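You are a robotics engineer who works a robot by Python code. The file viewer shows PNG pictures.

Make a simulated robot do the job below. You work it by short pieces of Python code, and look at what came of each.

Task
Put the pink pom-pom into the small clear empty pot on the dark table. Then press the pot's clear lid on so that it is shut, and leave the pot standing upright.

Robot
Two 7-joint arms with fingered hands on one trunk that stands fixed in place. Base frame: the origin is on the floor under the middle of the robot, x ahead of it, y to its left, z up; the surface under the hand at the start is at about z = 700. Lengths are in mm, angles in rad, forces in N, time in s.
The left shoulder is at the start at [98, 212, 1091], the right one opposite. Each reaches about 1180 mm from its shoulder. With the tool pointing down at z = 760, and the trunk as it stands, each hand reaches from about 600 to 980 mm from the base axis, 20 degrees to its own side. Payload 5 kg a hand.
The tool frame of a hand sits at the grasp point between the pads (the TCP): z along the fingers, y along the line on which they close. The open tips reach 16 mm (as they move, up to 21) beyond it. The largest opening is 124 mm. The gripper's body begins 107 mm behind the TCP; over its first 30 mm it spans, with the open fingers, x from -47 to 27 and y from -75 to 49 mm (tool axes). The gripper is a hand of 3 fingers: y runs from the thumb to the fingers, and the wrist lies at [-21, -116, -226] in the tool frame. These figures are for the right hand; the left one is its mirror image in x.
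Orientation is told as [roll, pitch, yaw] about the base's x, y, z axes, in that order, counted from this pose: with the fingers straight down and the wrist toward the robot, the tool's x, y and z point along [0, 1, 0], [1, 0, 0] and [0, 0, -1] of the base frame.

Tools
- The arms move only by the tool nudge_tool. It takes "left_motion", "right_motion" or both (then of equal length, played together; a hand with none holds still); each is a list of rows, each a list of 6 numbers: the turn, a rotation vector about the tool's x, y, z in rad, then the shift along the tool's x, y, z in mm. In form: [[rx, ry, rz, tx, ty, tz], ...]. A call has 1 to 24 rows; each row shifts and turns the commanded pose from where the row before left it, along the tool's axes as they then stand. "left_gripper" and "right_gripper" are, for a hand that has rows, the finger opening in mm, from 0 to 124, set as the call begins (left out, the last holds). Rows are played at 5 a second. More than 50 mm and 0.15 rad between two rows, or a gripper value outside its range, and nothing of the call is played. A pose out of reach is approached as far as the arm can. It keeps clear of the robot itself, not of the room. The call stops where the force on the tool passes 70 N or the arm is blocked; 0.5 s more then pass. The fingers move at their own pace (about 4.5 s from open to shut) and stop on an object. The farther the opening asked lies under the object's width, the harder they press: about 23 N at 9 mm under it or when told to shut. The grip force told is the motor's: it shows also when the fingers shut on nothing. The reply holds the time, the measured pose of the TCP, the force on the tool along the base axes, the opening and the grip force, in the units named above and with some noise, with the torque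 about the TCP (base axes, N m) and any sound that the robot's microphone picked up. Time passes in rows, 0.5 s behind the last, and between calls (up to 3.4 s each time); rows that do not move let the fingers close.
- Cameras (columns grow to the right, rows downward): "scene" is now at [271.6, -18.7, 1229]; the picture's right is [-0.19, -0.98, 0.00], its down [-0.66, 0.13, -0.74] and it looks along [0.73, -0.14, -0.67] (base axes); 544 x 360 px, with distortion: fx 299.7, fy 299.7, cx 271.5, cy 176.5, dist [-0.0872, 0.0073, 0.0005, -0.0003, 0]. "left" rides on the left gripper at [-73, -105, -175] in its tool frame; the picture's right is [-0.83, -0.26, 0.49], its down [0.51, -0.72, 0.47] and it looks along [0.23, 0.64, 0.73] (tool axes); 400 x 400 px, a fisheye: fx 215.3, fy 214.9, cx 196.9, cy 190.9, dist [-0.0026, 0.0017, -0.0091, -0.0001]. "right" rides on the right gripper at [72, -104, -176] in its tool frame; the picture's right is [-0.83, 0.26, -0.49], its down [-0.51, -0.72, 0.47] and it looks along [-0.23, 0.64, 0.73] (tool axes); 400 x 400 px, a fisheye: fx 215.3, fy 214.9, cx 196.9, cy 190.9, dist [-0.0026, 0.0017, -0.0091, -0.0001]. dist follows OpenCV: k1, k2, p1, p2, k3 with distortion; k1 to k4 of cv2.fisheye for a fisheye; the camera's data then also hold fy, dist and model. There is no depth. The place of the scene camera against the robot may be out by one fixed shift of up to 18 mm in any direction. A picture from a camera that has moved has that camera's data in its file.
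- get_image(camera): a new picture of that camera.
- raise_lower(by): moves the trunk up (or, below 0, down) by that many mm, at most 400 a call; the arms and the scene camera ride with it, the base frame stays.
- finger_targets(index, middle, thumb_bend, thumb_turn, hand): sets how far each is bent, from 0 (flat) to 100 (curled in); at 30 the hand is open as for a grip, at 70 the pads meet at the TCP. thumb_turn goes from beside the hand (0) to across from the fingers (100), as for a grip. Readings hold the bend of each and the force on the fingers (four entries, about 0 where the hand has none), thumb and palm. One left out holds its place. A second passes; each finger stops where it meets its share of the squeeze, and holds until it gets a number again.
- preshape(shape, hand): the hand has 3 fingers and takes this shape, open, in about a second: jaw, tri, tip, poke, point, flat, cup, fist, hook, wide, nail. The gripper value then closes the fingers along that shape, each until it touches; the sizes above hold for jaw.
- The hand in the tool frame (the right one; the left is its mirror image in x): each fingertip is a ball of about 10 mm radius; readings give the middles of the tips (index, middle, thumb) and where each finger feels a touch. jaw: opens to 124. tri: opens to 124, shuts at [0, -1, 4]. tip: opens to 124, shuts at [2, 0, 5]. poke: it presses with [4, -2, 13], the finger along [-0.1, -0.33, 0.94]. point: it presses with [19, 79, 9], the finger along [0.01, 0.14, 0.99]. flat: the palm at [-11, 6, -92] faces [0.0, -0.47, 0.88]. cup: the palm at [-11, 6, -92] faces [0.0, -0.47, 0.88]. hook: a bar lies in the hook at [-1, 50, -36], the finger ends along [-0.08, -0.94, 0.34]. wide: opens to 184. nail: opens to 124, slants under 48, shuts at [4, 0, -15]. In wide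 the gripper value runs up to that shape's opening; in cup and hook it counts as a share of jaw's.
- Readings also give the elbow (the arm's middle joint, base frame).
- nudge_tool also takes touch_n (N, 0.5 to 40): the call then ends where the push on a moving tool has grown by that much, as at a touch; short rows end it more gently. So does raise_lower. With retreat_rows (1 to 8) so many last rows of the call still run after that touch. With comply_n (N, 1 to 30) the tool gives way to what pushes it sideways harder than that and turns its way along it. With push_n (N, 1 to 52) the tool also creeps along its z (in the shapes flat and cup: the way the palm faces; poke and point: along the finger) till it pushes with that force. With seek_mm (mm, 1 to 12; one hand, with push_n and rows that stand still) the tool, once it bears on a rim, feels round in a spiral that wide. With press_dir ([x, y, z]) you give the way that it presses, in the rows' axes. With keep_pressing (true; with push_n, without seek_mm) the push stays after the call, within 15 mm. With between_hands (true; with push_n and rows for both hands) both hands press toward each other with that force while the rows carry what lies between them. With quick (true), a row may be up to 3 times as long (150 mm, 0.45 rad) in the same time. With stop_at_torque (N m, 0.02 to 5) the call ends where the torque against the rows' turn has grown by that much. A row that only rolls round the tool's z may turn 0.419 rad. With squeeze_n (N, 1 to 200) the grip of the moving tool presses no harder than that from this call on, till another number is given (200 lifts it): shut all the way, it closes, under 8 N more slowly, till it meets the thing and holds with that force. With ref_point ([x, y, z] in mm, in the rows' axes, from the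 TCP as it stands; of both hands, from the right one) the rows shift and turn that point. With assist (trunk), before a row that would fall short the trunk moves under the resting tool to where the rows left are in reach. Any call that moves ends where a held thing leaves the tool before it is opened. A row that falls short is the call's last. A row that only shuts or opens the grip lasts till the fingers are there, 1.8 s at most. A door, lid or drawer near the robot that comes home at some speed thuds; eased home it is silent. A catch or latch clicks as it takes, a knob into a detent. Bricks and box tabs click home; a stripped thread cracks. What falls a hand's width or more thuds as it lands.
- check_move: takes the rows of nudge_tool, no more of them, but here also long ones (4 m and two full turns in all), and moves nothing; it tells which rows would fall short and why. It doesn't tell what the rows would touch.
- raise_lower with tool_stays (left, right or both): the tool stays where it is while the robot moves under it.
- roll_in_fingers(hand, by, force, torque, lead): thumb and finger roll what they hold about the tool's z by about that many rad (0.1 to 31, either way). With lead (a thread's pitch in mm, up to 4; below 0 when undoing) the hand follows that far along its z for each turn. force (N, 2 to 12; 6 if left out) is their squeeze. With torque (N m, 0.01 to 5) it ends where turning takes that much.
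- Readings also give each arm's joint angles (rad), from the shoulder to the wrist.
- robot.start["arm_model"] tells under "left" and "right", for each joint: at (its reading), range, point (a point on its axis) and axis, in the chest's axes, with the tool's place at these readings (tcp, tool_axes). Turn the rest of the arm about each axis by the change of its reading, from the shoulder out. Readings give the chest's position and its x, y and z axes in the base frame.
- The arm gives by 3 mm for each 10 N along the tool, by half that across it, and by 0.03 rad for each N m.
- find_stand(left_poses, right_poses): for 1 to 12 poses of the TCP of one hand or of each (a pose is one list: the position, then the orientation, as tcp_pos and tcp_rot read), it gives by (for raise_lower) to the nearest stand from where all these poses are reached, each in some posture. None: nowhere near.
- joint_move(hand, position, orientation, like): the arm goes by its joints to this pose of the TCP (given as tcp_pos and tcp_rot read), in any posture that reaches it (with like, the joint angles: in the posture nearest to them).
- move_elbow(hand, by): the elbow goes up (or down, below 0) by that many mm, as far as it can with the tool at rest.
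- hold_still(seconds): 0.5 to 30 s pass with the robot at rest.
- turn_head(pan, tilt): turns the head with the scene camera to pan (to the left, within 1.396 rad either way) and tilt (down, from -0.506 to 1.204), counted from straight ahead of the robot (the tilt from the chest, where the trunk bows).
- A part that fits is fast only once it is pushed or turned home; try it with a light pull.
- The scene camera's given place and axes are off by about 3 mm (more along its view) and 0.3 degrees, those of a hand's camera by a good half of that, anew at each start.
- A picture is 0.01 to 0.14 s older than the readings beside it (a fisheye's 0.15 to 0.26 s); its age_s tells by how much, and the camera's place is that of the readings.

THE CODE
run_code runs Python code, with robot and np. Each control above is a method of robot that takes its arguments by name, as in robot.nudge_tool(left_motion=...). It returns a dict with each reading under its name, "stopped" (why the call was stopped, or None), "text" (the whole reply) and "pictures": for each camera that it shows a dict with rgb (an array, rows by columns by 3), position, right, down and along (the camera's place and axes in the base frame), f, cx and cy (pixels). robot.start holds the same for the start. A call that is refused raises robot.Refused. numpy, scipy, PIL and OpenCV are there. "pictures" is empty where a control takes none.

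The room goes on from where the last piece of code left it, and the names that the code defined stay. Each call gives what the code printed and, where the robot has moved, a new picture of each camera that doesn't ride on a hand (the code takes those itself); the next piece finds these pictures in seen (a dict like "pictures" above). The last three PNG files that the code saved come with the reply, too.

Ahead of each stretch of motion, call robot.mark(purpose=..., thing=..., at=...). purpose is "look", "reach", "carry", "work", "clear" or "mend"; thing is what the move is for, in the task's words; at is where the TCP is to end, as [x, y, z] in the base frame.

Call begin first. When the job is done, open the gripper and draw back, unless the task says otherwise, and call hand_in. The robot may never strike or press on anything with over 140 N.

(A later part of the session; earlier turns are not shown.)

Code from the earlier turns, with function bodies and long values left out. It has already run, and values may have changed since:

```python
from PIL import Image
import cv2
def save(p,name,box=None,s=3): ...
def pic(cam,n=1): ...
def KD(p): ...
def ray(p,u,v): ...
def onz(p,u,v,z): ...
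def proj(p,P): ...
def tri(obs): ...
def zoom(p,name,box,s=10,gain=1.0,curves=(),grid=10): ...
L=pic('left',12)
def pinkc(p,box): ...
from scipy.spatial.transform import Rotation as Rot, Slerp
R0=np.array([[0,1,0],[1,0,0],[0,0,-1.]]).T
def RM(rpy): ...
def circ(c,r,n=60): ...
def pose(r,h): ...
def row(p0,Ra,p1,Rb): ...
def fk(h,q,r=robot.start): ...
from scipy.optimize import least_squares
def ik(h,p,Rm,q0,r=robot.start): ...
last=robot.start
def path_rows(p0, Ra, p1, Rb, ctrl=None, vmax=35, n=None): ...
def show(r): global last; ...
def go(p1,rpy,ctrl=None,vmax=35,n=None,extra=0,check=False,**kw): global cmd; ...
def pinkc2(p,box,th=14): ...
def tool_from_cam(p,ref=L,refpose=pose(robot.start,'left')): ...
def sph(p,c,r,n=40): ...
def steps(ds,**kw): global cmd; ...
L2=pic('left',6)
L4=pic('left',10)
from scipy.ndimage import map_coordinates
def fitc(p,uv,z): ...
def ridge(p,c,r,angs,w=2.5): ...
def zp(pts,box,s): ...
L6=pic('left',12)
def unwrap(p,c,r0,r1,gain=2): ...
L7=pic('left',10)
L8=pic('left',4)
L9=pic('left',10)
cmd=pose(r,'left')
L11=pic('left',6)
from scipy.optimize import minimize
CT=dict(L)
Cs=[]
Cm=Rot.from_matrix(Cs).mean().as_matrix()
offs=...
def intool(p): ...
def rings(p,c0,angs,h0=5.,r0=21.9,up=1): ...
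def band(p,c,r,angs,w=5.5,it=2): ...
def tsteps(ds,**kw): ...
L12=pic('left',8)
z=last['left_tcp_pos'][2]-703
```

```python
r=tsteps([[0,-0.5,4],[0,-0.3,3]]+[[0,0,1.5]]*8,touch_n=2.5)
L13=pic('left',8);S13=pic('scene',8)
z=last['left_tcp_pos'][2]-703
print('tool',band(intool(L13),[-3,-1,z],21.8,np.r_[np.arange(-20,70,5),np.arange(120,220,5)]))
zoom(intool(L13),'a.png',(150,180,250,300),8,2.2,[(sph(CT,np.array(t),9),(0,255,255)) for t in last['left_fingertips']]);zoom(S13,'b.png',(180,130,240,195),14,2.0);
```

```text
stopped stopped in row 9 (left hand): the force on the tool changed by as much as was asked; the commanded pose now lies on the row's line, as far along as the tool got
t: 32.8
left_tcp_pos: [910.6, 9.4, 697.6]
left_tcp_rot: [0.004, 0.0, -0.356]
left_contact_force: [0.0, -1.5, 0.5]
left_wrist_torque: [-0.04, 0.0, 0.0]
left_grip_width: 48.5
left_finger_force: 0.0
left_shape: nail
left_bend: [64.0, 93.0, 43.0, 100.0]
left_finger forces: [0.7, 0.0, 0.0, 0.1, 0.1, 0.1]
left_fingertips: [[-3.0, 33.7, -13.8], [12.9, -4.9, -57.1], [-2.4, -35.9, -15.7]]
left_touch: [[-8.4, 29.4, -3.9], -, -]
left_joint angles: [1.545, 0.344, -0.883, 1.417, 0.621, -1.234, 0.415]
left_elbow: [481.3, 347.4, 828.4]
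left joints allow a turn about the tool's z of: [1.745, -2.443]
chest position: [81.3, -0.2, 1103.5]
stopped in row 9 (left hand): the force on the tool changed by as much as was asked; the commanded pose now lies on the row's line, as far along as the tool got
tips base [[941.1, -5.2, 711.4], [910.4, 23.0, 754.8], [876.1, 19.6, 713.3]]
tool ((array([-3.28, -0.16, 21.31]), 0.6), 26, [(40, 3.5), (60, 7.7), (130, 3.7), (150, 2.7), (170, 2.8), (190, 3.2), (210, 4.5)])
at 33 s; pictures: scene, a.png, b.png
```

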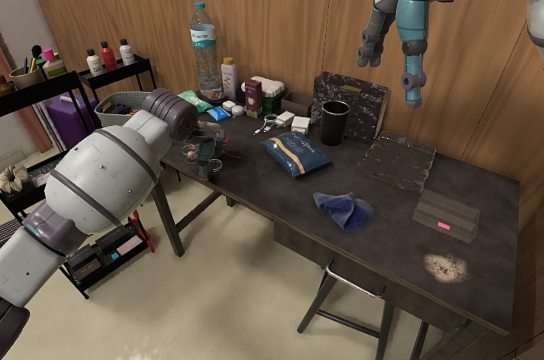

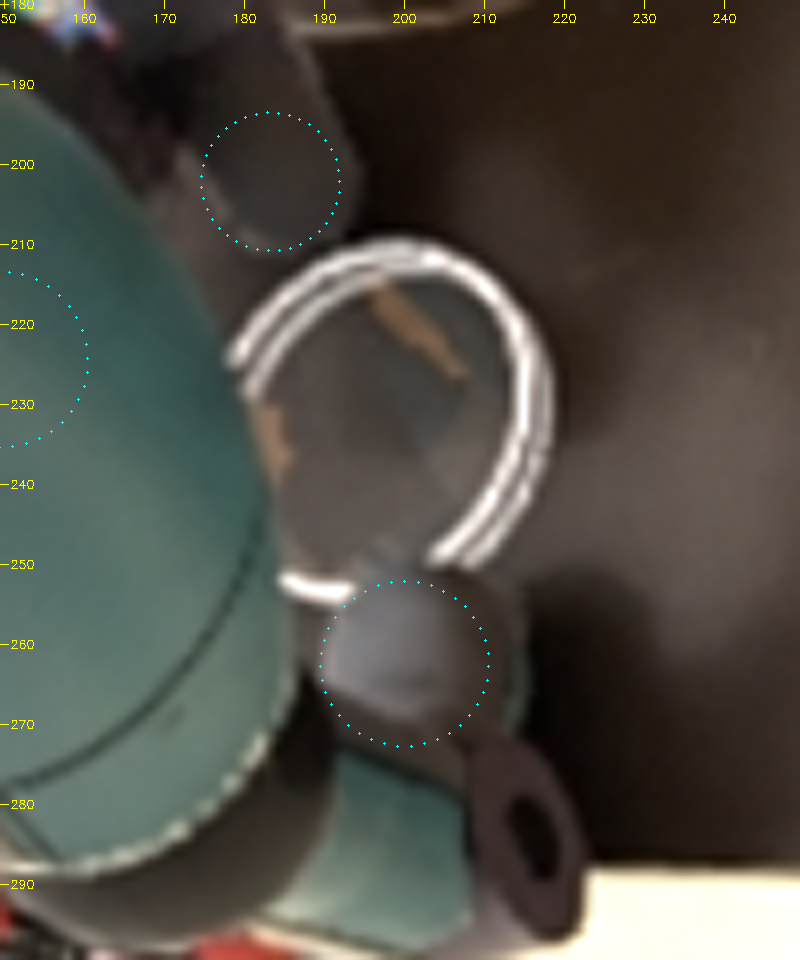

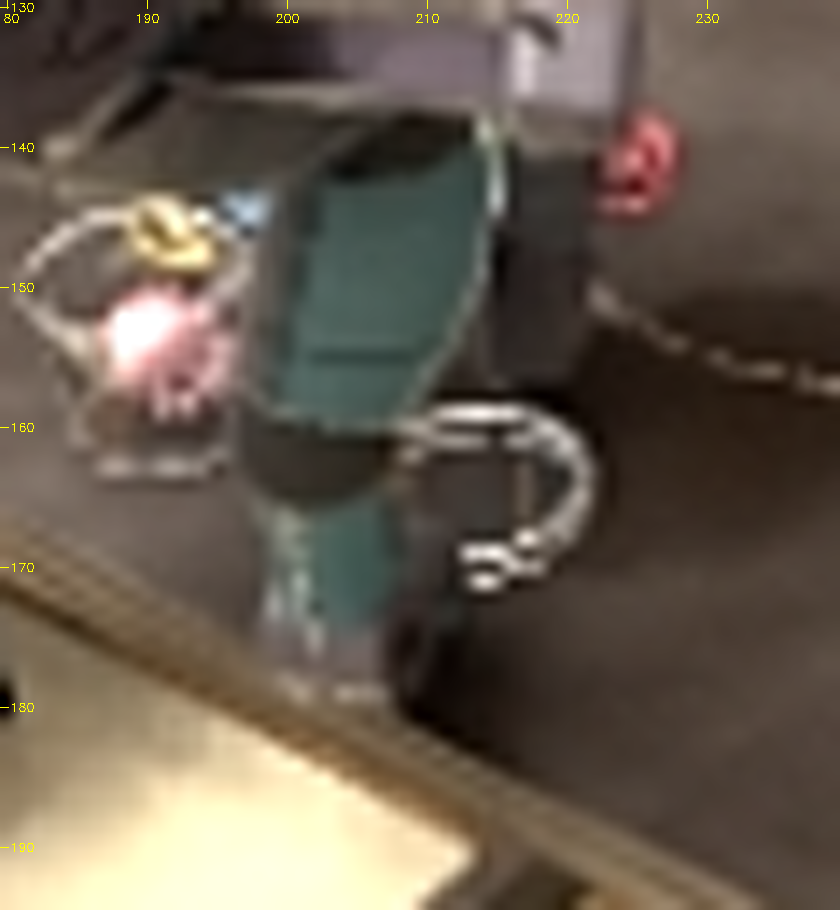

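```python
r=steps([[0,0,0]]*3,push_n=3)
r=steps([[0,0,0]]*3,left_gripper=0,squeeze_n=5,push_n=3)
L14=pic('left',8)
z=last['left_tcp_pos'][2]-703.5
print('tool',band(intool(L14),[-3,-1,z],21.8,np.r_[np.arange(50,70,5),np.arange(120,220,5)]))
zoom(intool(L14),'a.png',(150,180,250,300),8,2.2,[(sph(CT,np.array(t),9),(0,255,255)) for t in last['left_fingertips']]);
```

```text
stopped None
t: 33.6
left_tcp_pos: [910.3, 9.3, 697.2]
left_tcp_rot: [0.003, -0.004, -0.356]
left_contact_force: [0.0, -0.2, 4.3]
left_mean force: [0.53, 0.08, 2.64]
left_wrist_torque: [-0.1, -0.07, 0.03]
left_grip_width: 48.0
left_finger_force: 0.0
left_shape: nail
left_bend: [64.0, 93.0, 43.0, 100.0]
left_finger forces: [3.4, 0.1, 0.0, 0.1, 0.0, 0.1]
left_fingertips: [[-2.6, 34.1, -15.6], [12.9, -4.9, -57.1], [-2.4, -35.9, -15.7]]
left_touch: [[-7.6, 29.2, -3.6], -, -]
left_joint angles: [1.543, 0.346, -0.883, 1.419, 0.62, -1.232, 0.415]
left_elbow: [481.3, 347.4, 828.4]
left joints allow a turn about the tool's z of: [1.745, -2.269]
chest position: [81.1, -0.2, 1103.5]
tips base [[941.3, -5.0, 712.9], [909.9, 23.0, 754.3], [875.7, 19.5, 712.7]]
stopped None
t: 35.2
left_tcp_pos: [909.8, 8.4, 696.3]
left_tcp_rot: [0.003, 0.0, -0.357]
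left_contact_force: [0.7, 1.1, 3.3]
left_mean force: [0.32, 0.87, 3.25]
left_wrist_torque: [0.0, 0.05, -0.02]
left_grip_width: 38.1
left_finger_force: 5.2
left_shape: nail
left_bend: [70.0, 99.0, 50.0, 100.0]
left_finger forces: [4.8, 0.0, 0.0, 0.0, 5.6, 0.1]
left_fingertips: [[-4.6, 28.7, -15.6], [13.4, -4.0, -67.2], [-3.2, -29.7, -15.2]]
left_touch: [[-2.5, 21.9, -9.9], -, [-1.7, -22.8, -9.1]]
left_joint angles: [1.545, 0.344, -0.883, 1.419, 0.621, -1.236, 0.414]
left_elbow: [481.3, 347.4, 828.4]
left joints allow a turn about the tool's z of: [1.745, -2.269]
chest position: [81.1, -0.2, 1103.5]
tips base [[935.1, -6.0, 711.9], [910.7, 22.2, 763.5], [880.8, 15.7, 711.5]]
tool ((array([-3.78, -1.26, 21.41]), 0.24), 24, [(50, 7.7), (120, 5.0), (140, 2.9), (160, 2.4), (180, 3.2), (200, 4.2)])
at 35 s; pictures: scene, a.png
```

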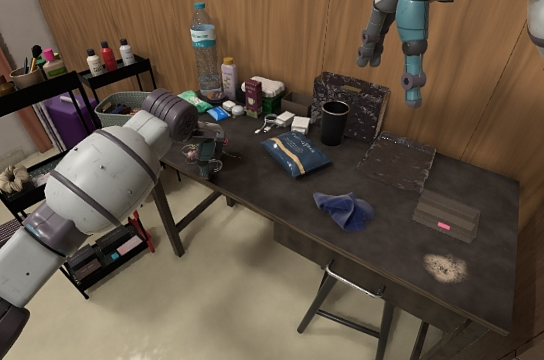

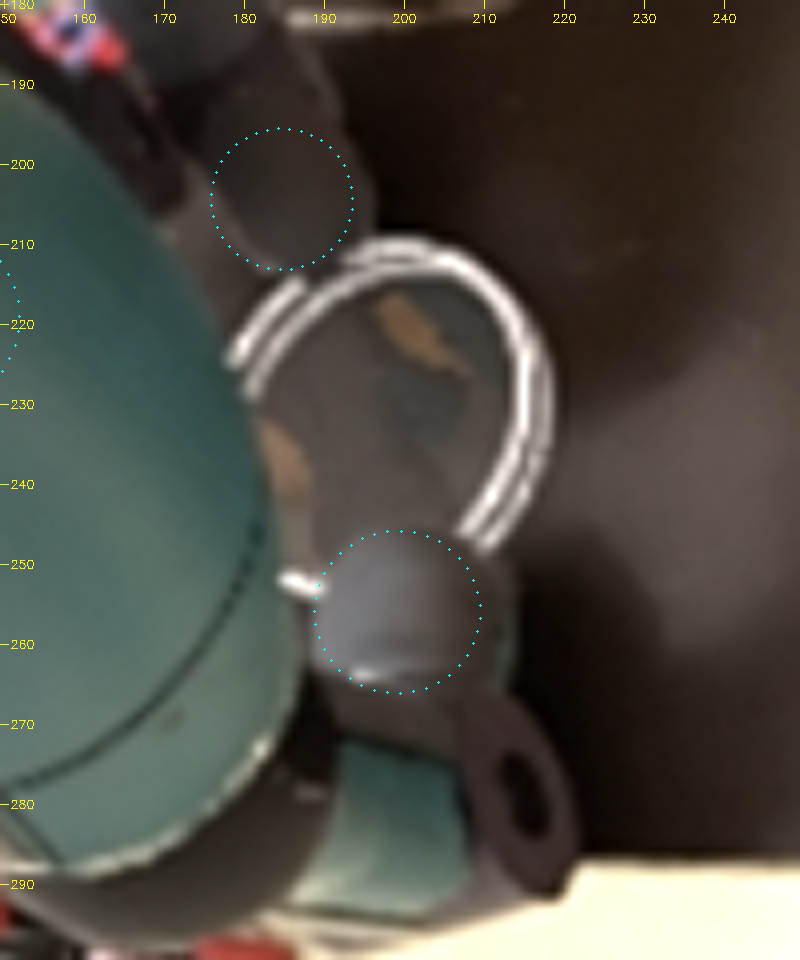

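```python
cmd=(np.array([909.8,8.4,695.3]),cmd[1])
robot.mark(purpose='carry',thing="pot's clear lid",at=[910,8.4,708])
r=steps([[0,0,4],[0,0,8]])
L15=pic('left',6)
a=zoom(L14,None,(160,185,245,300),7,2.0);b=zoom(L15,None,(160,185,245,300),7,2.0)
Image.fromarray(np.hstack([a,b])).save('a.png')
```

```text
stopped None
t: 36.0
left_tcp_pos: [909.1, 9.8, 706.4]
left_tcp_rot: [0.003, 0.0, -0.357]
left_contact_force: [0.2, -0.4, -0.5]
left_wrist_torque: [0.0, -0.01, -0.02]
left_grip_width: 37.5
left_finger_force: 5.5
left_shape: nail
left_bend: [70.0, 99.0, 50.0, 100.0]
left_finger forces: [3.7, 0.0, 0.0, 0.1, 3.6, 0.0]
left_fingertips: [[-3.7, 28.1, -14.7], [13.3, -2.4, -69.2], [-3.0, -31.4, -16.1]]
left_touch: [[-0.9, 21.5, -7.3], -, [-0.2, -22.6, -6.6]]
left_joint angles: [1.553, 0.346, -0.878, 1.429, 0.627, -1.253, 0.415]
left_elbow: [479.7, 347.8, 834.1]
left joints allow a turn about the tool's z of: [1.745, -1.571]
chest position: [81.1, -0.2, 1103.5]
tips base [[934.1, -3.5, 721.1], [911.4, 22.9, 775.6], [878.6, 17.9, 722.5]]
at 36 s; pictures: scene, a.png
```

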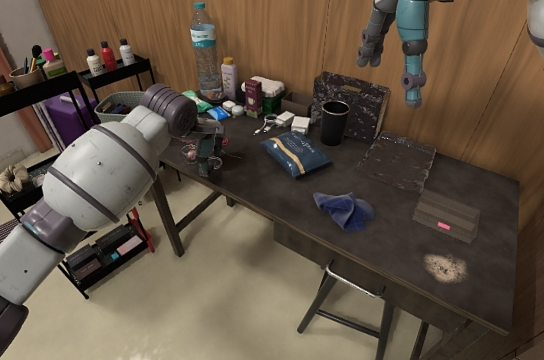

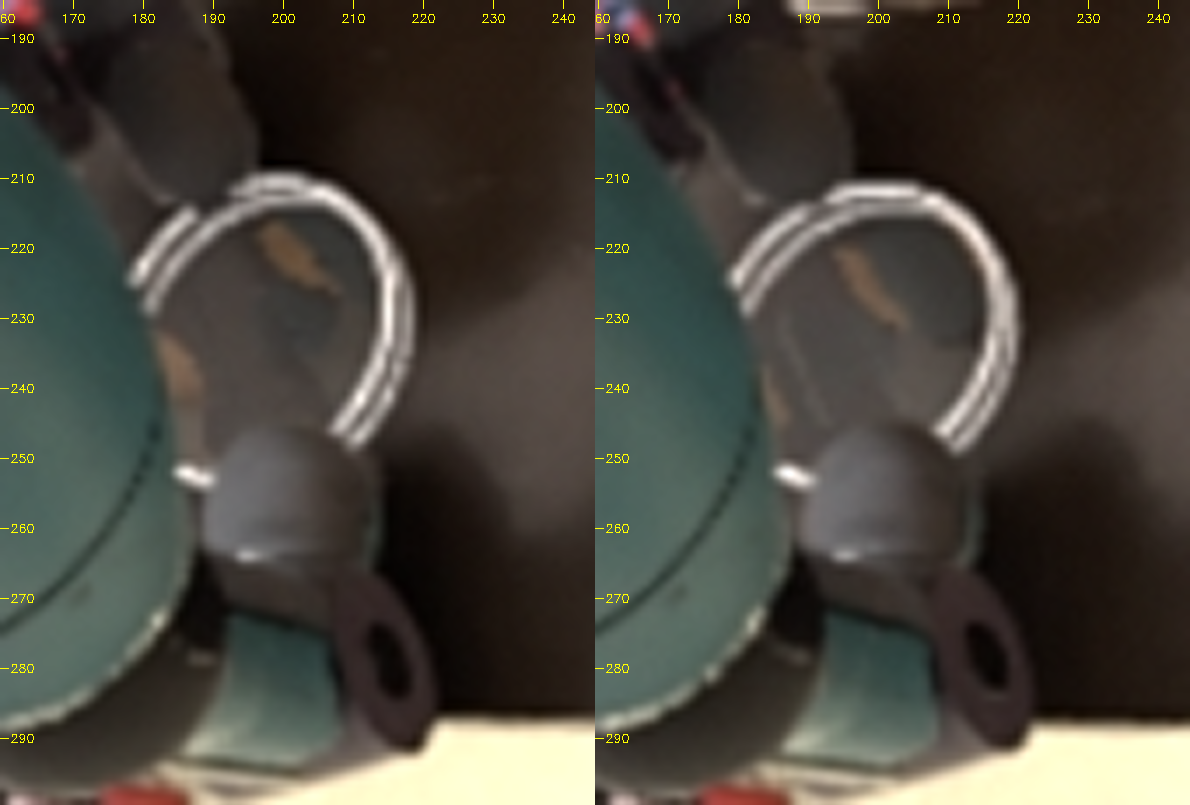

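```python
L16=pic('left',12);S16=pic('scene',10)
print(np.abs(L16['rgb']-L15['rgb'])[205:255,175:225].mean(),np.abs(L14['rgb']-L15['rgb'])[205:255,175:225].mean())
a=zoom(L14,None,(170,200,226,262),11,1.6);b=zoom(L16,None,(170,200,226,262),11,1.6)
Image.fromarray(np.hstack([a,b])).save('a.png')
zoom(S16,'b.png',(180,130,240,195),14,2.0);
for z in (-7.2,-6,-5,-4): print(z,band(intool(L16),[-3,-1,z],21.8,np.r_[np.arange(50,70,5),np.arange(120,220,5),np.arange(-65,-55,3)])[0])
print(band(intool(L14),[-3,-1,-7.2],21.8,np.r_[np.arange(50,70,5),np.arange(120,220,5),np.arange(-65,-55,3)])[0])
```

```text
1.1969444444444444 8.20275
-7.2 (array([-4.  , -3.43, 22.27]), 0.14)
-6 (array([-3.56, -2.65, 22.36]), 0.17)
-5 (array([-3.13, -2.07, 22.52]), 0.17)
-4 (array([-2.76, -1.43, 22.6 ]), 0.21)
(array([-3.75, -1.31, 21.46]), 0.25)
at 36 s; pictures: a.png, b.png
```

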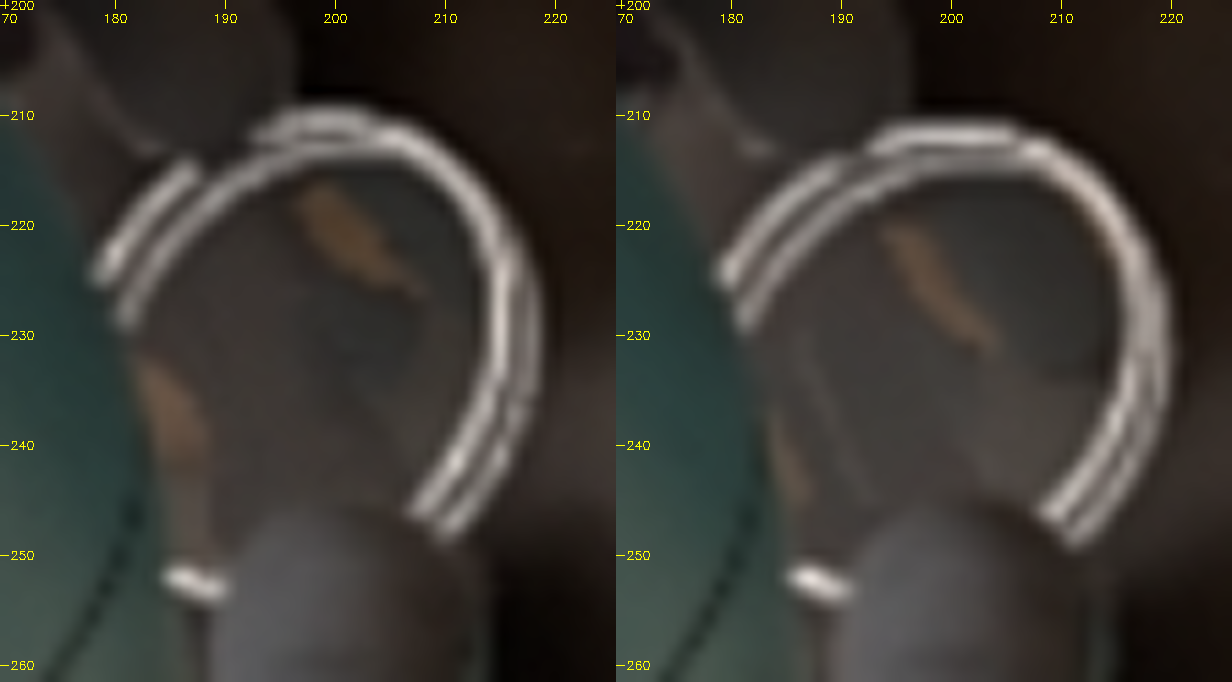

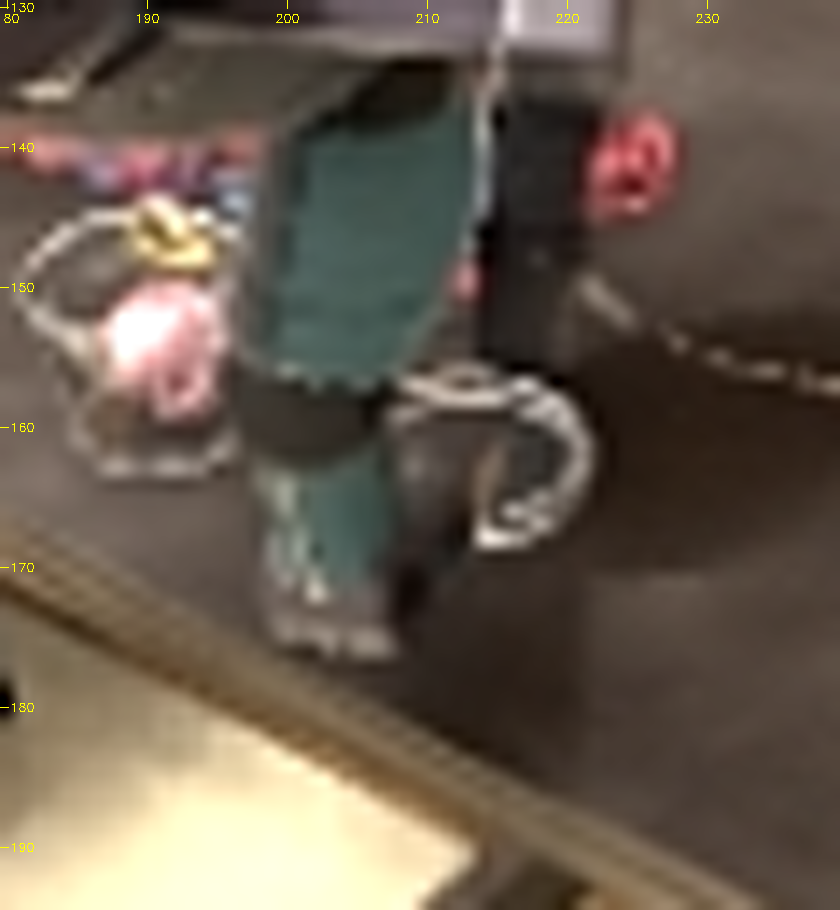

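```python
bx=(170,200)
t14=zp([(100,280),(140,222),(188,172),(290,124),(325,120),(400,140),(450,178),(485,240),(500,320),(492,400),(455,460),(420,510),(180,577),(215,587)],bx,11)
b14=zp([(122,315),(160,255),(215,195),(280,160),(330,148),(525,290),(528,340),(518,410),(485,475),(445,530)],bx,11)
sh=lambda l:[(x-616,y) for x,y in l]
t16=zp(sh([(727,272),(770,215),(830,168),(880,148),(950,136),(1020,150),(1075,185),(1115,240),(1135,330),(1122,420),(1085,475),(1050,515),(795,577),(835,590)]),bx,11)
b16=zp(sh([(745,320),(785,255),(840,203),(890,175),(960,161),(1158,300),(1160,360),(1147,425),(1110,490),(1075,535)]),bx,11)
def lidres(p,c,rx,ry,r,h,T,B):
    n=Rot.from_rotvec([rx,ry,0]).apply([0,0,1.]);o=[]
    for pts,cc in((T,np.array(c)),(B,np.array(c)+h*n)):
        for u,v in pts:
            d=ray(p,u,v);X=p['position']+d*((cc-p['position'])@n)/(d@n);o.append(np.linalg.norm(X-cc)-r)
    return np.array(o)
s=least_squares(lambda x:lidres(CT,[x[0],x[1],-9.3],0,0,x[2],x[3],t14,b14),[-3,-1,21.8,4]);print(s.x.round(2),s.fun.std());x14=s.x
s=least_squares(lambda x:lidres(CT,[x[0],x[1],-9.3],x[4],x[5],x[2],x[3],t14,b14),[-3,-1,21.8,4,0,0]);print(s.x.round(3),s.fun.std())
s=least_squares(lambda x:np.r_[lidres(CT,x[:3],x[3],x[4],x14[2],x14[3],t16,b16),(x[1]-x14[1])*.5,x[3]*8],[-3,-1,-8,0,0]);print(s.x.round(3),s.fun.std())
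```

```text
[-3.55 -1.2  21.75  5.3 ] 0.2188193253673327
[-3.6150e+00 -1.2780e+00  2.1574e+01  5.4130e+00 -2.1000e-02 -5.0000e-03] 0.19765567330237657
[-3.563 -1.114 -6.985 -0.008  0.073] 0.2242008046982734
at 36 s; pictures: none, as the robot has not moved
```

```python
Rb=RM([0,0,-0.356])@Rot.from_rotvec([0,-0.07,0]).as_matrix()
rpy=Rot.from_matrix(Rb@R0.T).as_euler('xyz')
lt=np.array([-3.56,-1.1,-7.0])
tgt=np.array([948.8,64.6,735+5.7+11])-Rb@lt; print(tgt,rpy)
cmd=(np.array([909.3,9.5,706.6]),RM([0.003,0,-0.357]))
ctrl=[[909.3,9.5,750],[915,18,758]]
rows=path_rows(*cmd,tgt,Rb,ctrl,n=10);p,Rm=cmd
for w in rows:
    p=p+Rm@w[3:];Rm=Rm@Rot.from_rotvec(w[:3]).as_matrix();c=p+Rm@lt;print(round(np.hypot(c[0]-948.8,c[1]-64.6)-44,1),round(c[2]-5.7-735,1))
robot.mark(purpose='carry',thing="pot's clear lid",at=[float(x) for x in tgt])
r=go(tgt,rpy,ctrl=ctrl,n=10)
L17=pic('left',12);S17=pic('scene',10)
zoom(L17,'a.png',(170,200,240,280),13,1.6);zoom(S17,'b.png',(165,120,225,180),14,2.0);
```

```text
[950.89810955  67.08632876 744.46814646] [-0.07   0.    -0.356]
27.5 -24.2
27.2 -16.3
25.8 -4.8
20.5 8.2
7.5 15.9
-7.9 16.8
-21.9 15.2
-33.4 13.2
-41.2 11.6
-44.0 11.0
stopped None
t: 38.5
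left_tcp_pos: [953.1, 66.3, 743.3]
left_tcp_rot: [-0.071, 0.0, -0.355]
left_contact_force: [1.3, 0.1, 0.4]
left_wrist_torque: [0.04, 0.01, 0.02]
left_grip_width: 37.5
left_finger_force: 5.0
left_shape: nail
left_bend: [70.0, 99.0, 50.0, 100.0]
left_finger forces: [3.7, 0.0, 0.1, 0.0, 3.7, 0.0]
left_fingertips: [[-3.7, 28.1, -14.7], [13.3, -2.4, -69.2], [-3.0, -31.4, -16.1]]
left_touch: [[-0.4, 22.5, -7.1], -, [0.5, -22.7, -7.1]]
left_joint angles: [1.604, 0.374, -0.787, 1.316, 0.768, -1.23, 0.279]
left_elbow: [489.3, 362.2, 860.2]
left joints allow a turn about the tool's z of: [1.396, -2.269]
chest position: [81.4, -0.2, 1103.4]
tips base [[978.5, 54.0, 758.2], [957.2, 84.2, 811.4], [923.0, 75.5, 759.6]]
at 39 s; pictures: scene, a.png, b.png
```

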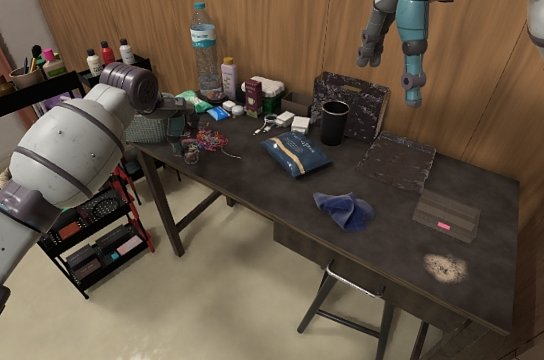

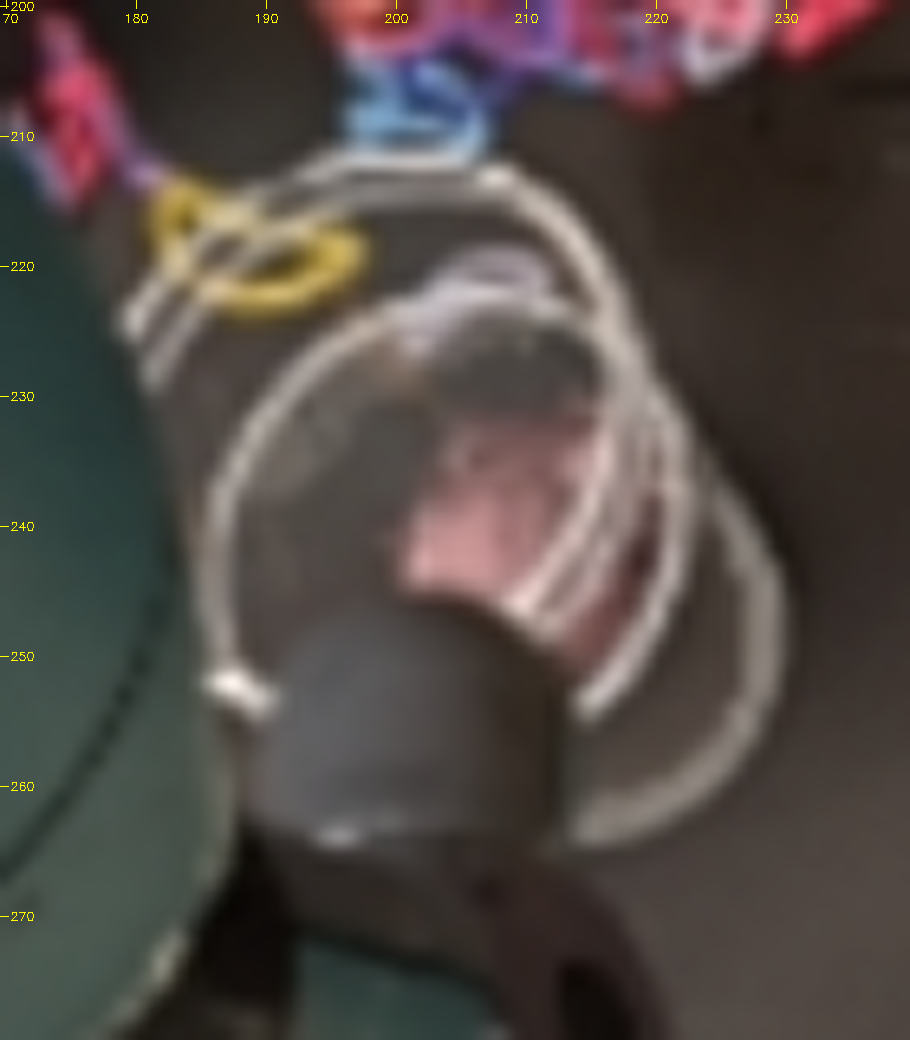

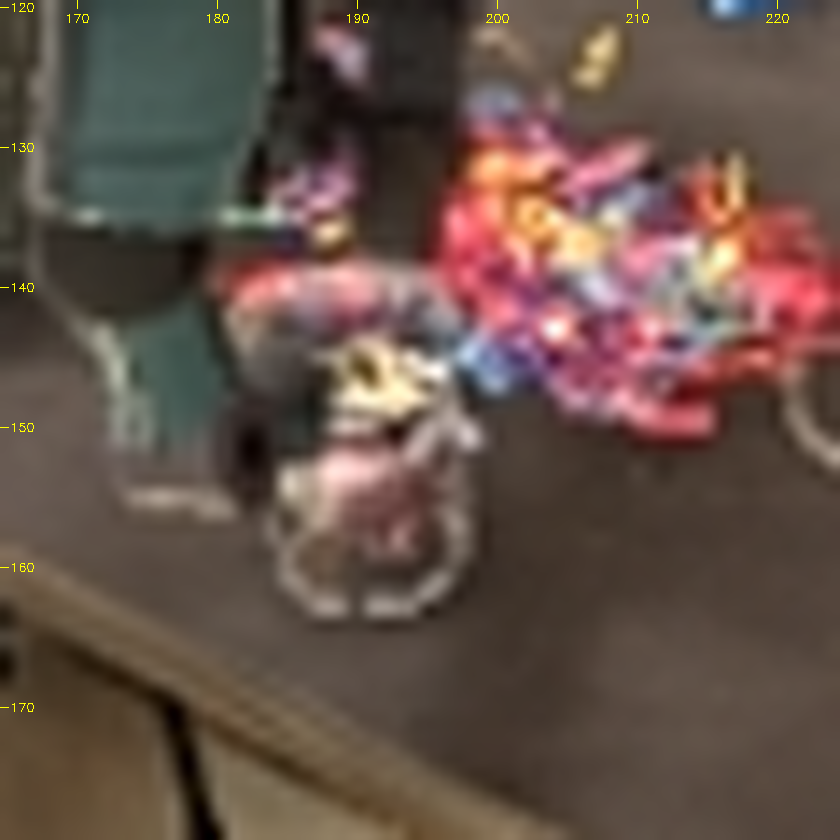

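```python
def inbase(p,r):
    tp,tR=pose(r,'left');q=dict(CT);q['rgb']=p['rgb'];q['position']=tp+tR@CT['position']
    for k in('right','down','along'):q[k]=tR@CT[k]
    return q
B17=inbase(L17,last);print(B17['position'],L17['position'])
rim17=zp([(222,640),(216,560),(232,480),(275,405),(330,350),(385,316),(490,295),(560,310),(655,400),(678,470),(674,560),(645,640),(595,703)],bx,13)
bot17=zp([(725,510),(762,580),(770,640),(755,715),(715,775),(660,815),(600,828)],bx,13)
for z in (733,735,737): print('rim',z,fitc(B17,rim17,z))
print('bot',fitc(B17,bot17,701.3))
uv=ridge(B17,[*fitc(B17,rim17,735)[0][:2],735],20.2,np.r_[np.arange(-165,-85,4),np.arange(-15,100,4)],1.5);print(len(uv),fitc(B17,uv,735))
t17=zp([(135,318),(165,268),(300,176),(350,160),(420,159),(495,176),(560,225),(605,310),(612,410),(595,500),(560,565),(520,610),(220,682),(262,698)],bx,13)
b17=zp([(155,378),(190,315),(320,208),(380,193),(430,191),(642,430),(630,500),(595,565),(548,625)],bx,13)
s=least_squares(lambda x:np.r_[lidres(CT,x[:3],x[3],x[4],x14[2],x14[3],t17,b17),(x[1]-x14[1])*.5,x[3]*8],[-3,-1,-8,0,0]);print(s.x.round(3),s.fun.std())
tp,tR=pose(last,'left');print('lid top centre',tp+tR@s.x[:3],tp+tR@lt)
```

```text
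[834.30178371  46.75031986 923.76767676] [833.3  44.7 923.5]
rim 733 (array([948.69,  65.29,  20.32]), 0.16)
rim 735 (array([947.49,  65.09,  20.11]), 0.16)
rim 737 (array([946.29,  64.9 ,  19.89]), 0.15)
bot (array([947.86,  65.3 ,  16.88]), 0.26)
48 (array([947.55,  65.27,  19.88]), 0.3)
[-3.837 -1.215 -7.177 -0.011  0.07 ] 0.22758970020811659
lid top centre [950.80751361  63.61080284 750.73124062] [951.00689208  63.81835673 750.5349116 ]
at 39 s; pictures: none, as the robot has not moved
```

```python
robot.mark(purpose='carry',thing="pot's clear lid",at=[949.9,67.8,731])
r=steps([[-1.0,0.5,-2],[-1.4,0.7,-3.5],[-0.8,0.3,-2]])
L18=pic('left',12);B18=inbase(L18,last)
zoom(B18,'a.png',(170,200,240,280),13,1.6,[(circ([947.7,65.2,734.7],20.1,30),(0,255,0)),(circ([947.7,65.2,701.3],16.9,30),(0,255,255))]);
tp,tR=pose(last,'left');print('lid top centre',tp+tR@lt)
```

```text
stopped None
t: 39.6
left_tcp_pos: [948.6, 66.5, 737.8]
left_tcp_rot: [-0.069, -0.001, -0.353]
left_contact_force: [0.0, 0.4, -0.2]
left_wrist_torque: [0.02, 0.02, -0.02]
left_grip_width: 37.5
left_finger_force: 4.7
left_shape: nail
left_bend: [70.0, 99.0, 50.0, 100.0]
left_finger forces: [3.7, 0.1, 0.0, 0.1, 3.5, 0.1]
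left_fingertips: [[-3.7, 28.1, -14.7], [13.3, -2.4, -69.2], [-3.0, -31.4, -16.1]]
left_touch: [[-0.2, 21.9, -6.1], -, [0.3, -23.2, -7.7]]
left_joint angles: [1.597, 0.386, -0.801, 1.326, 0.771, -1.218, 0.29]
left_elbow: [487.6, 367.0, 857.4]
left joints allow a turn about the tool's z of: [1.396, -2.269]
chest position: [81.4, -0.2, 1103.6]
tips base [[974.0, 54.3, 752.7], [952.5, 84.3, 805.9], [918.5, 75.6, 754.0]]
lid top centre [946.5000767   64.00310251 745.02768463]
at 40 s; pictures: scene, a.png
```

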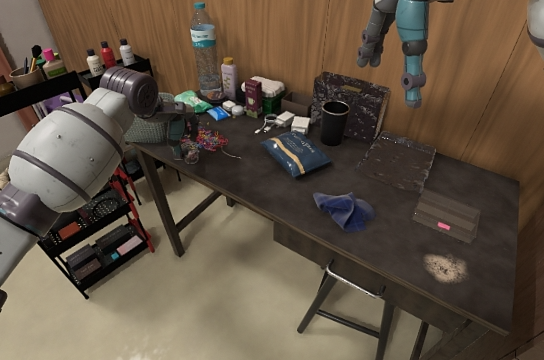

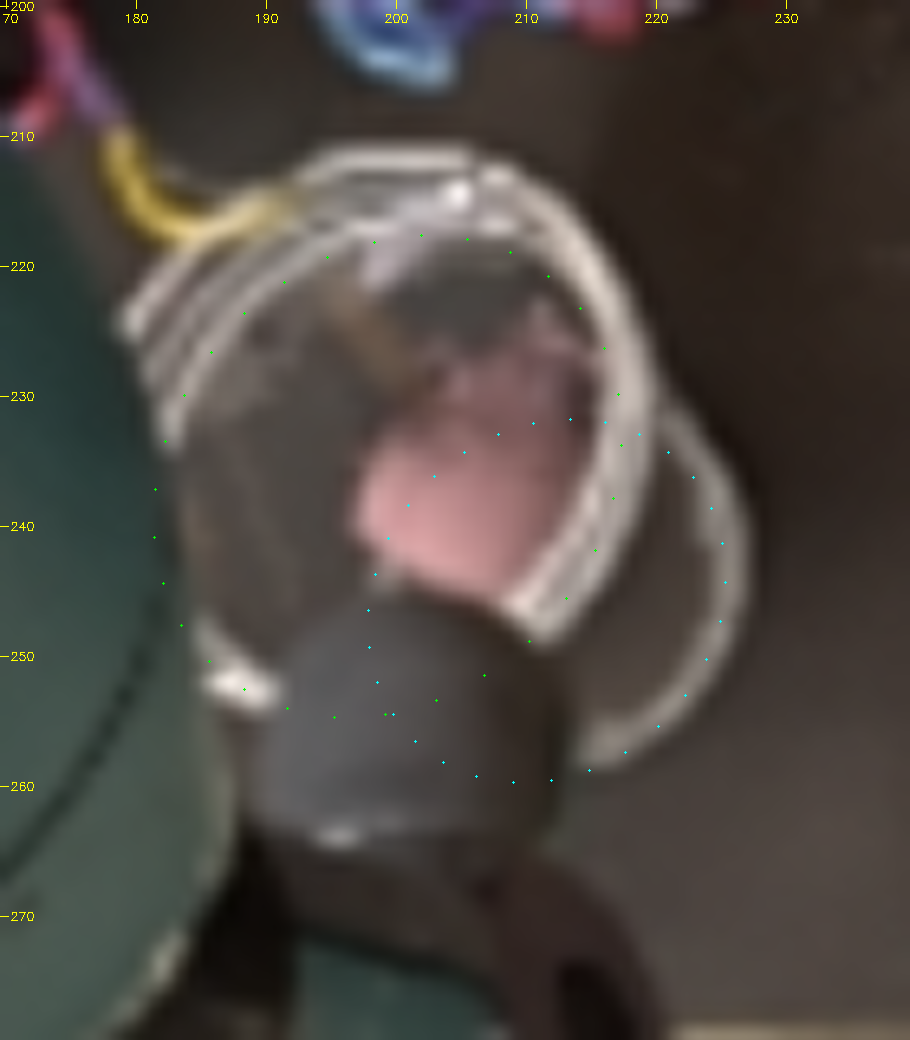

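```python
angs=np.arange(-165,-45,4)
for nm,B in(('17',B17),('18',B18)):
    uv=ridge(B,[948.3,65,701.3],16.9,angs,2.2);P=np.array([onz(B,u,v,701.3) for u,v in uv])[:,:2]
    print(nm,len(uv),least_squares(lambda x:np.linalg.norm(P-x,axis=1)-16.9,[948,65],loss='soft_l1',f_scale=.3).x)
rim18=zp([(172,430),(190,370),(230,312),(280,263),(330,236),(370,228),(495,225),(550,248),(205,640)],bx,13)
P=np.array([onz(B18,u,v,734.7) for u,v in rim18])[:,:2];s=least_squares(lambda x:np.linalg.norm(P-x,axis=1)-20.1,[948,65]);print(s.x,s.fun.round(2))
print(B18['position'],L18['position'])
```

```text
17 25 [948.41899885  65.61455781]
18 22 [948.5581696   63.84358102]
[948.93894207  63.8632121 ] [-0.48  0.07  0.09  0.37  0.2  -0.39 -0.01  0.35  0.53]
[829.54720274  46.43652563 918.04338269] [830.3  47.6 917.3]
at 40 s; pictures: none, as the robot has not moved
```

```python
r=steps([[1.0,-0.1,-1],[0.6,-0.1,-1]]+[[0,0,-1]]*8,touch_n=1.8)
L19=pic('left',12);B19=inbase(L19,last);S19=pic('scene',10)
zoom(B19,'a.png',(170,200,240,280),13,1.6,[(circ([948.3,64.5,701.3],16.9,30),(0,255,255))]);zoom(S19,'b.png',(165,120,225,180),14,2.0);
tp,tR=pose(last,'left');print('lid top centre',tp+tR@lt)
def potbot(B,angs=np.arange(-165,-45,4),c=(948.3,65)):
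    uv=ridge(B,[*c,701.3],16.9,angs,2.2);P=np.array([onz(B,u,v,701.3) for u,v in uv])[:,:2]
    return len(uv),least_squares(lambda x:np.linalg.norm(P-x,axis=1)-16.9,c,loss='soft_l1',f_scale=.3).x
print(potbot(B19))
```

```text
stopped stopped in row 6 (left hand): the force on the tool changed by as much as was asked; the commanded pose now lies on the row's line, as far along as the tool got
t: 41.2
left_tcp_pos: [949.6, 66.0, 732.6]
left_tcp_rot: [-0.069, -0.001, -0.353]
left_contact_force: [-1.1, 0.2, 0.4]
left_wrist_torque: [0.01, 0.01, 0.0]
left_grip_width: 37.5
left_finger_force: 4.6
left_shape: nail
left_bend: [70.0, 99.0, 50.0, 100.0]
left_finger forces: [3.7, 0.1, 0.0, 0.1, 3.8, 0.0]
left_fingertips: [[-3.7, 28.1, -14.7], [13.3, -2.4, -69.2], [-3.0, -31.4, -16.1]]
left_touch: [[0.3, 21.9, -7.4], -, [0.1, -22.4, -6.6]]
left_joint angles: [1.595, 0.382, -0.801, 1.316, 0.77, -1.211, 0.284]
left_elbow: [485.7, 365.4, 856.4]
left joints allow a turn about the tool's z of: [1.396, -2.269]
chest position: [81.3, -0.2, 1103.6]
stopped in row 6 (left hand): the force on the tool changed by as much as was asked; the commanded pose now lies on the row's line, as far along as the tool got
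tips base [[975.0, 53.8, 747.5], [953.5, 83.8, 800.7], [919.5, 75.1, 748.8]]
lid top centre [947.5000767   63.50310251 739.82768463]
(26, array([947.36122943,  63.94479348]))
at 41 s; pictures: scene, a.png, b.png
```

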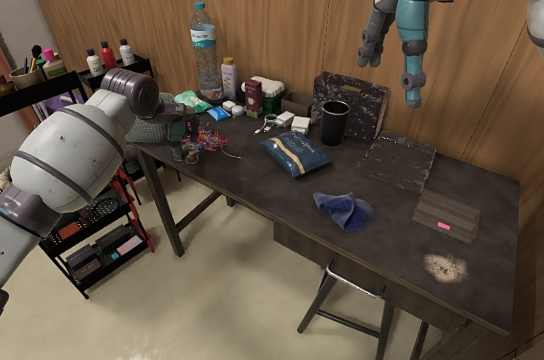

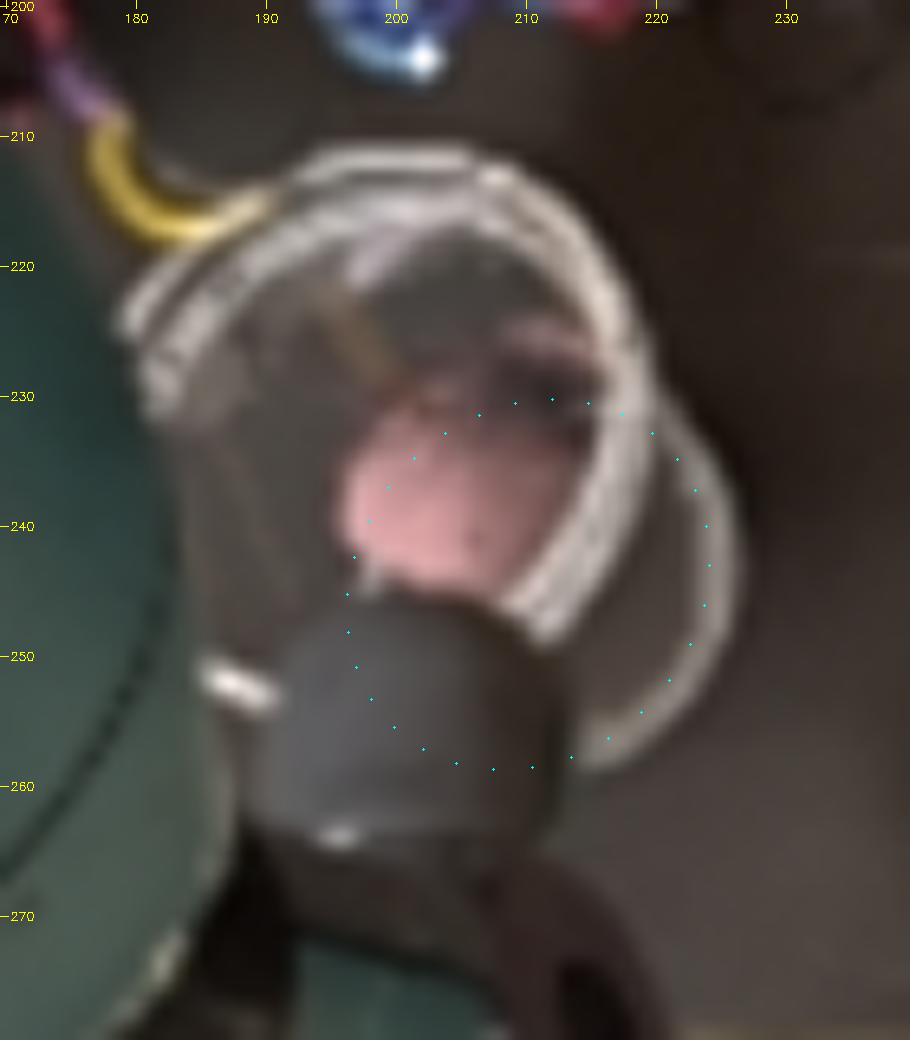

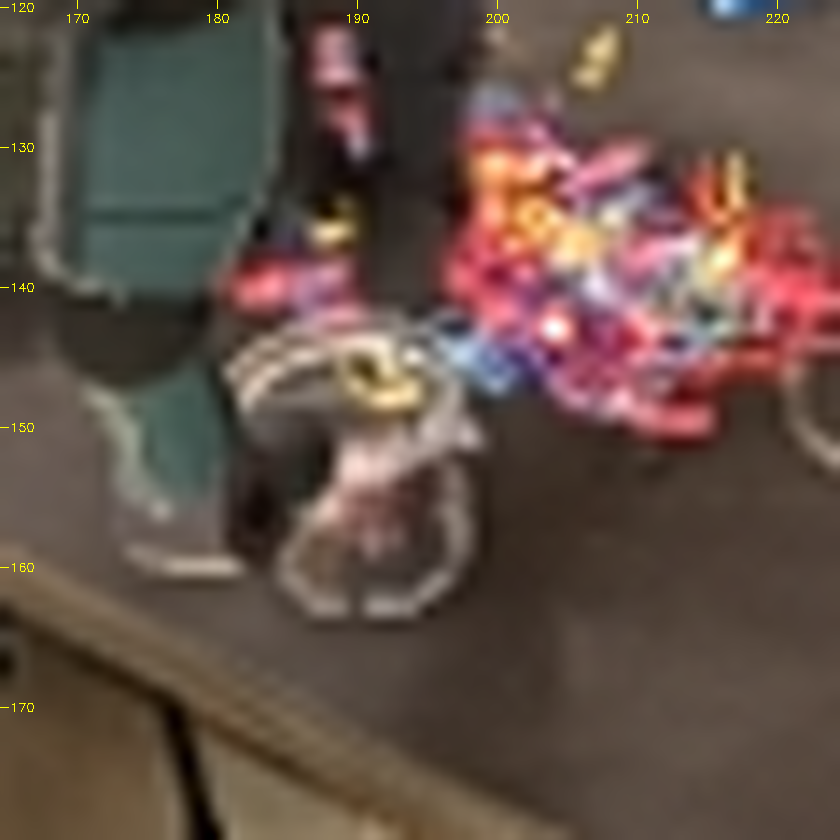

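```python
robot.mark(purpose='work',thing="pot's clear lid",at=[949.6,66,729])
dn=[float(x) for x in cmd[1].T@np.array([0,0,-1.])]
r=steps([[0,0,0]]*6,push_n=4,press_dir=dn)
L20=pic('left',12);B20=inbase(L20,last);S20=pic('scene',10)
zoom(B20,'a.png',(170,200,240,280),13,1.6);zoom(S20,'b.png',(165,120,225,180),14,2.0);
tp,tR=pose(last,'left');print('lid top centre',tp+tR@lt,potbot(B20))
```

```text
stopped None
t: 42.6
left_tcp_pos: [950.2, 68.0, 731.2]
left_tcp_rot: [-0.07, -0.004, -0.354]
left_contact_force: [0.2, -0.1, 3.0]
left_mean force: [0.03, -0.27, 1.82]
left_wrist_torque: [-0.03, -0.01, 0.01]
left_grip_width: 37.6
left_finger_force: 4.8
left_shape: nail
left_bend: [70.0, 99.0, 50.0, 100.0]
left_finger forces: [6.1, 0.0, 0.0, 0.0, 5.4, 0.0]
left_fingertips: [[-3.7, 28.1, -14.7], [13.3, -2.4, -69.2], [-3.8, -30.9, -15.2]]
left_touch: [[-1.0, 22.6, -6.1], -, [-0.8, -23.3, -7.3]]
left_joint angles: [1.592, 0.382, -0.801, 1.314, 0.768, -1.204, 0.283]
left_elbow: [485.3, 367.1, 854.9]
left joints allow a turn about the tool's z of: [1.396, -2.269]
chest position: [80.9, -0.2, 1103.7]
tips base [[975.6, 55.8, 746.2], [954.0, 85.9, 799.3], [920.2, 76.2, 746.5]]
lid top centre [948.0797419   65.51950468 738.4273957 ] (28, array([948.34962218,  64.94010163]))
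at 43 s; pictures: scene, a.png, b.png
```

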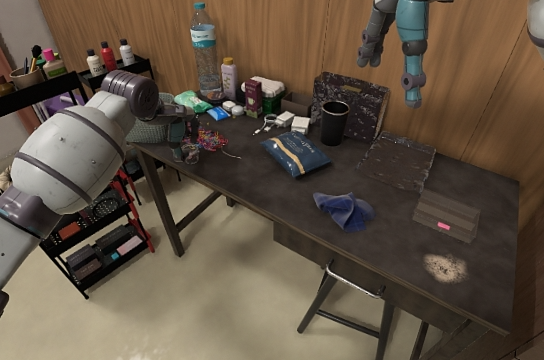

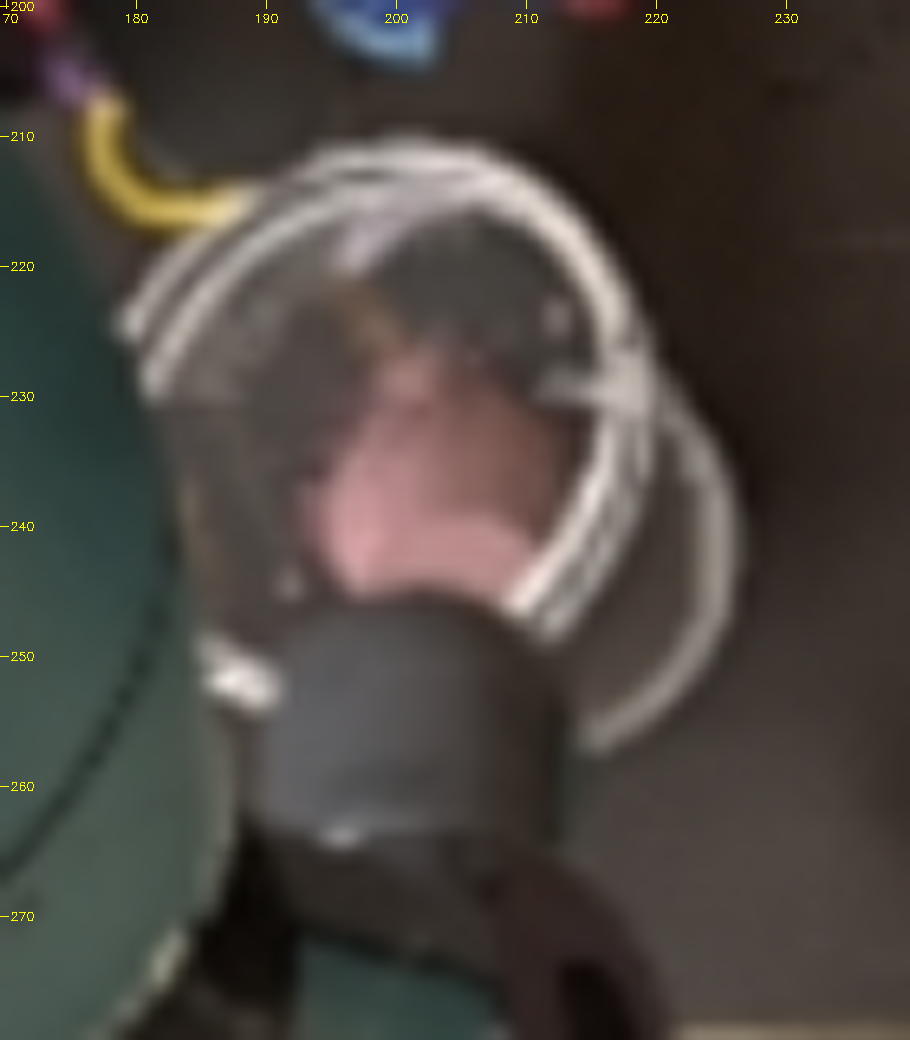

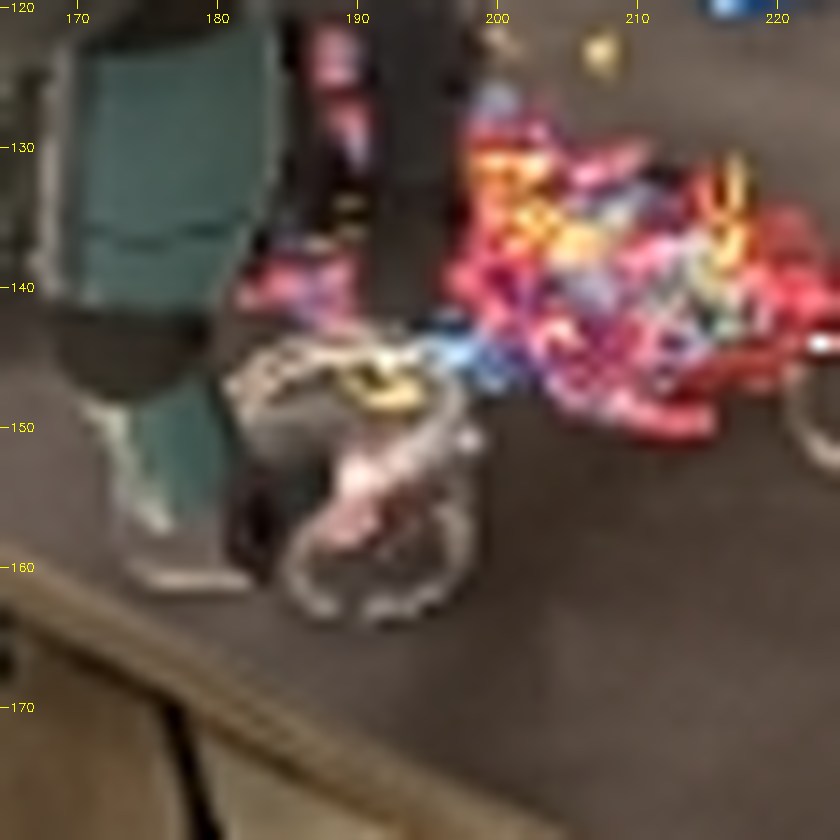

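```python
r=steps([[0,0,-1]]*6+[[0,0,0]]*2)
L21=pic('left',12);B21=inbase(L21,last);S21=pic('scene',10)
zoom(B21,'a.png',(170,200,240,280),13,1.6);zoom(S21,'b.png',(165,120,225,180),14,2.0);
tp,tR=pose(last,'left');print('lid top centre',tp+tR@lt,potbot(B21))
```

```text
stopped None
t: 44.4
left_tcp_pos: [950.5, 67.3, 726.8]
left_tcp_rot: [-0.07, -0.006, -0.356]
left_contact_force: [0.0, -1.3, 9.9]
left_mean force: [-0.55, -1.37, 9.98]
left_wrist_torque: [-0.02, -0.01, 0.03]
left_grip_width: 38.7
left_finger_force: 5.1
left_shape: nail
left_bend: [70.0, 99.0, 50.0, 100.0]
left_finger forces: [8.8, 0.0, 0.0, 0.1, 7.6, 0.0]
left_fingertips: [[-3.7, 28.1, -14.7], [13.3, -2.4, -69.2], [-3.6, -30.0, -15.7]]
left_touch: [[-2.2, 22.3, -7.9], -, [-0.8, -22.1, -7.8]]
left_joint angles: [1.588, 0.38, -0.799, 1.312, 0.768, -1.197, 0.279]
left_elbow: [482.8, 367.9, 850.5]
left joints allow a turn about the tool's z of: [1.396, -2.269]
chest position: [81.8, -0.9, 1104.2]
heard: snap
tips base [[975.8, 55.0, 741.9], [954.2, 85.3, 794.9], [921.4, 75.5, 742.5]]
lid top centre [948.36123882  64.82878726 734.0251234 ] (27, array([947.10652069,  63.92170159]))
at 44 s; pictures: scene, a.png, b.png
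```

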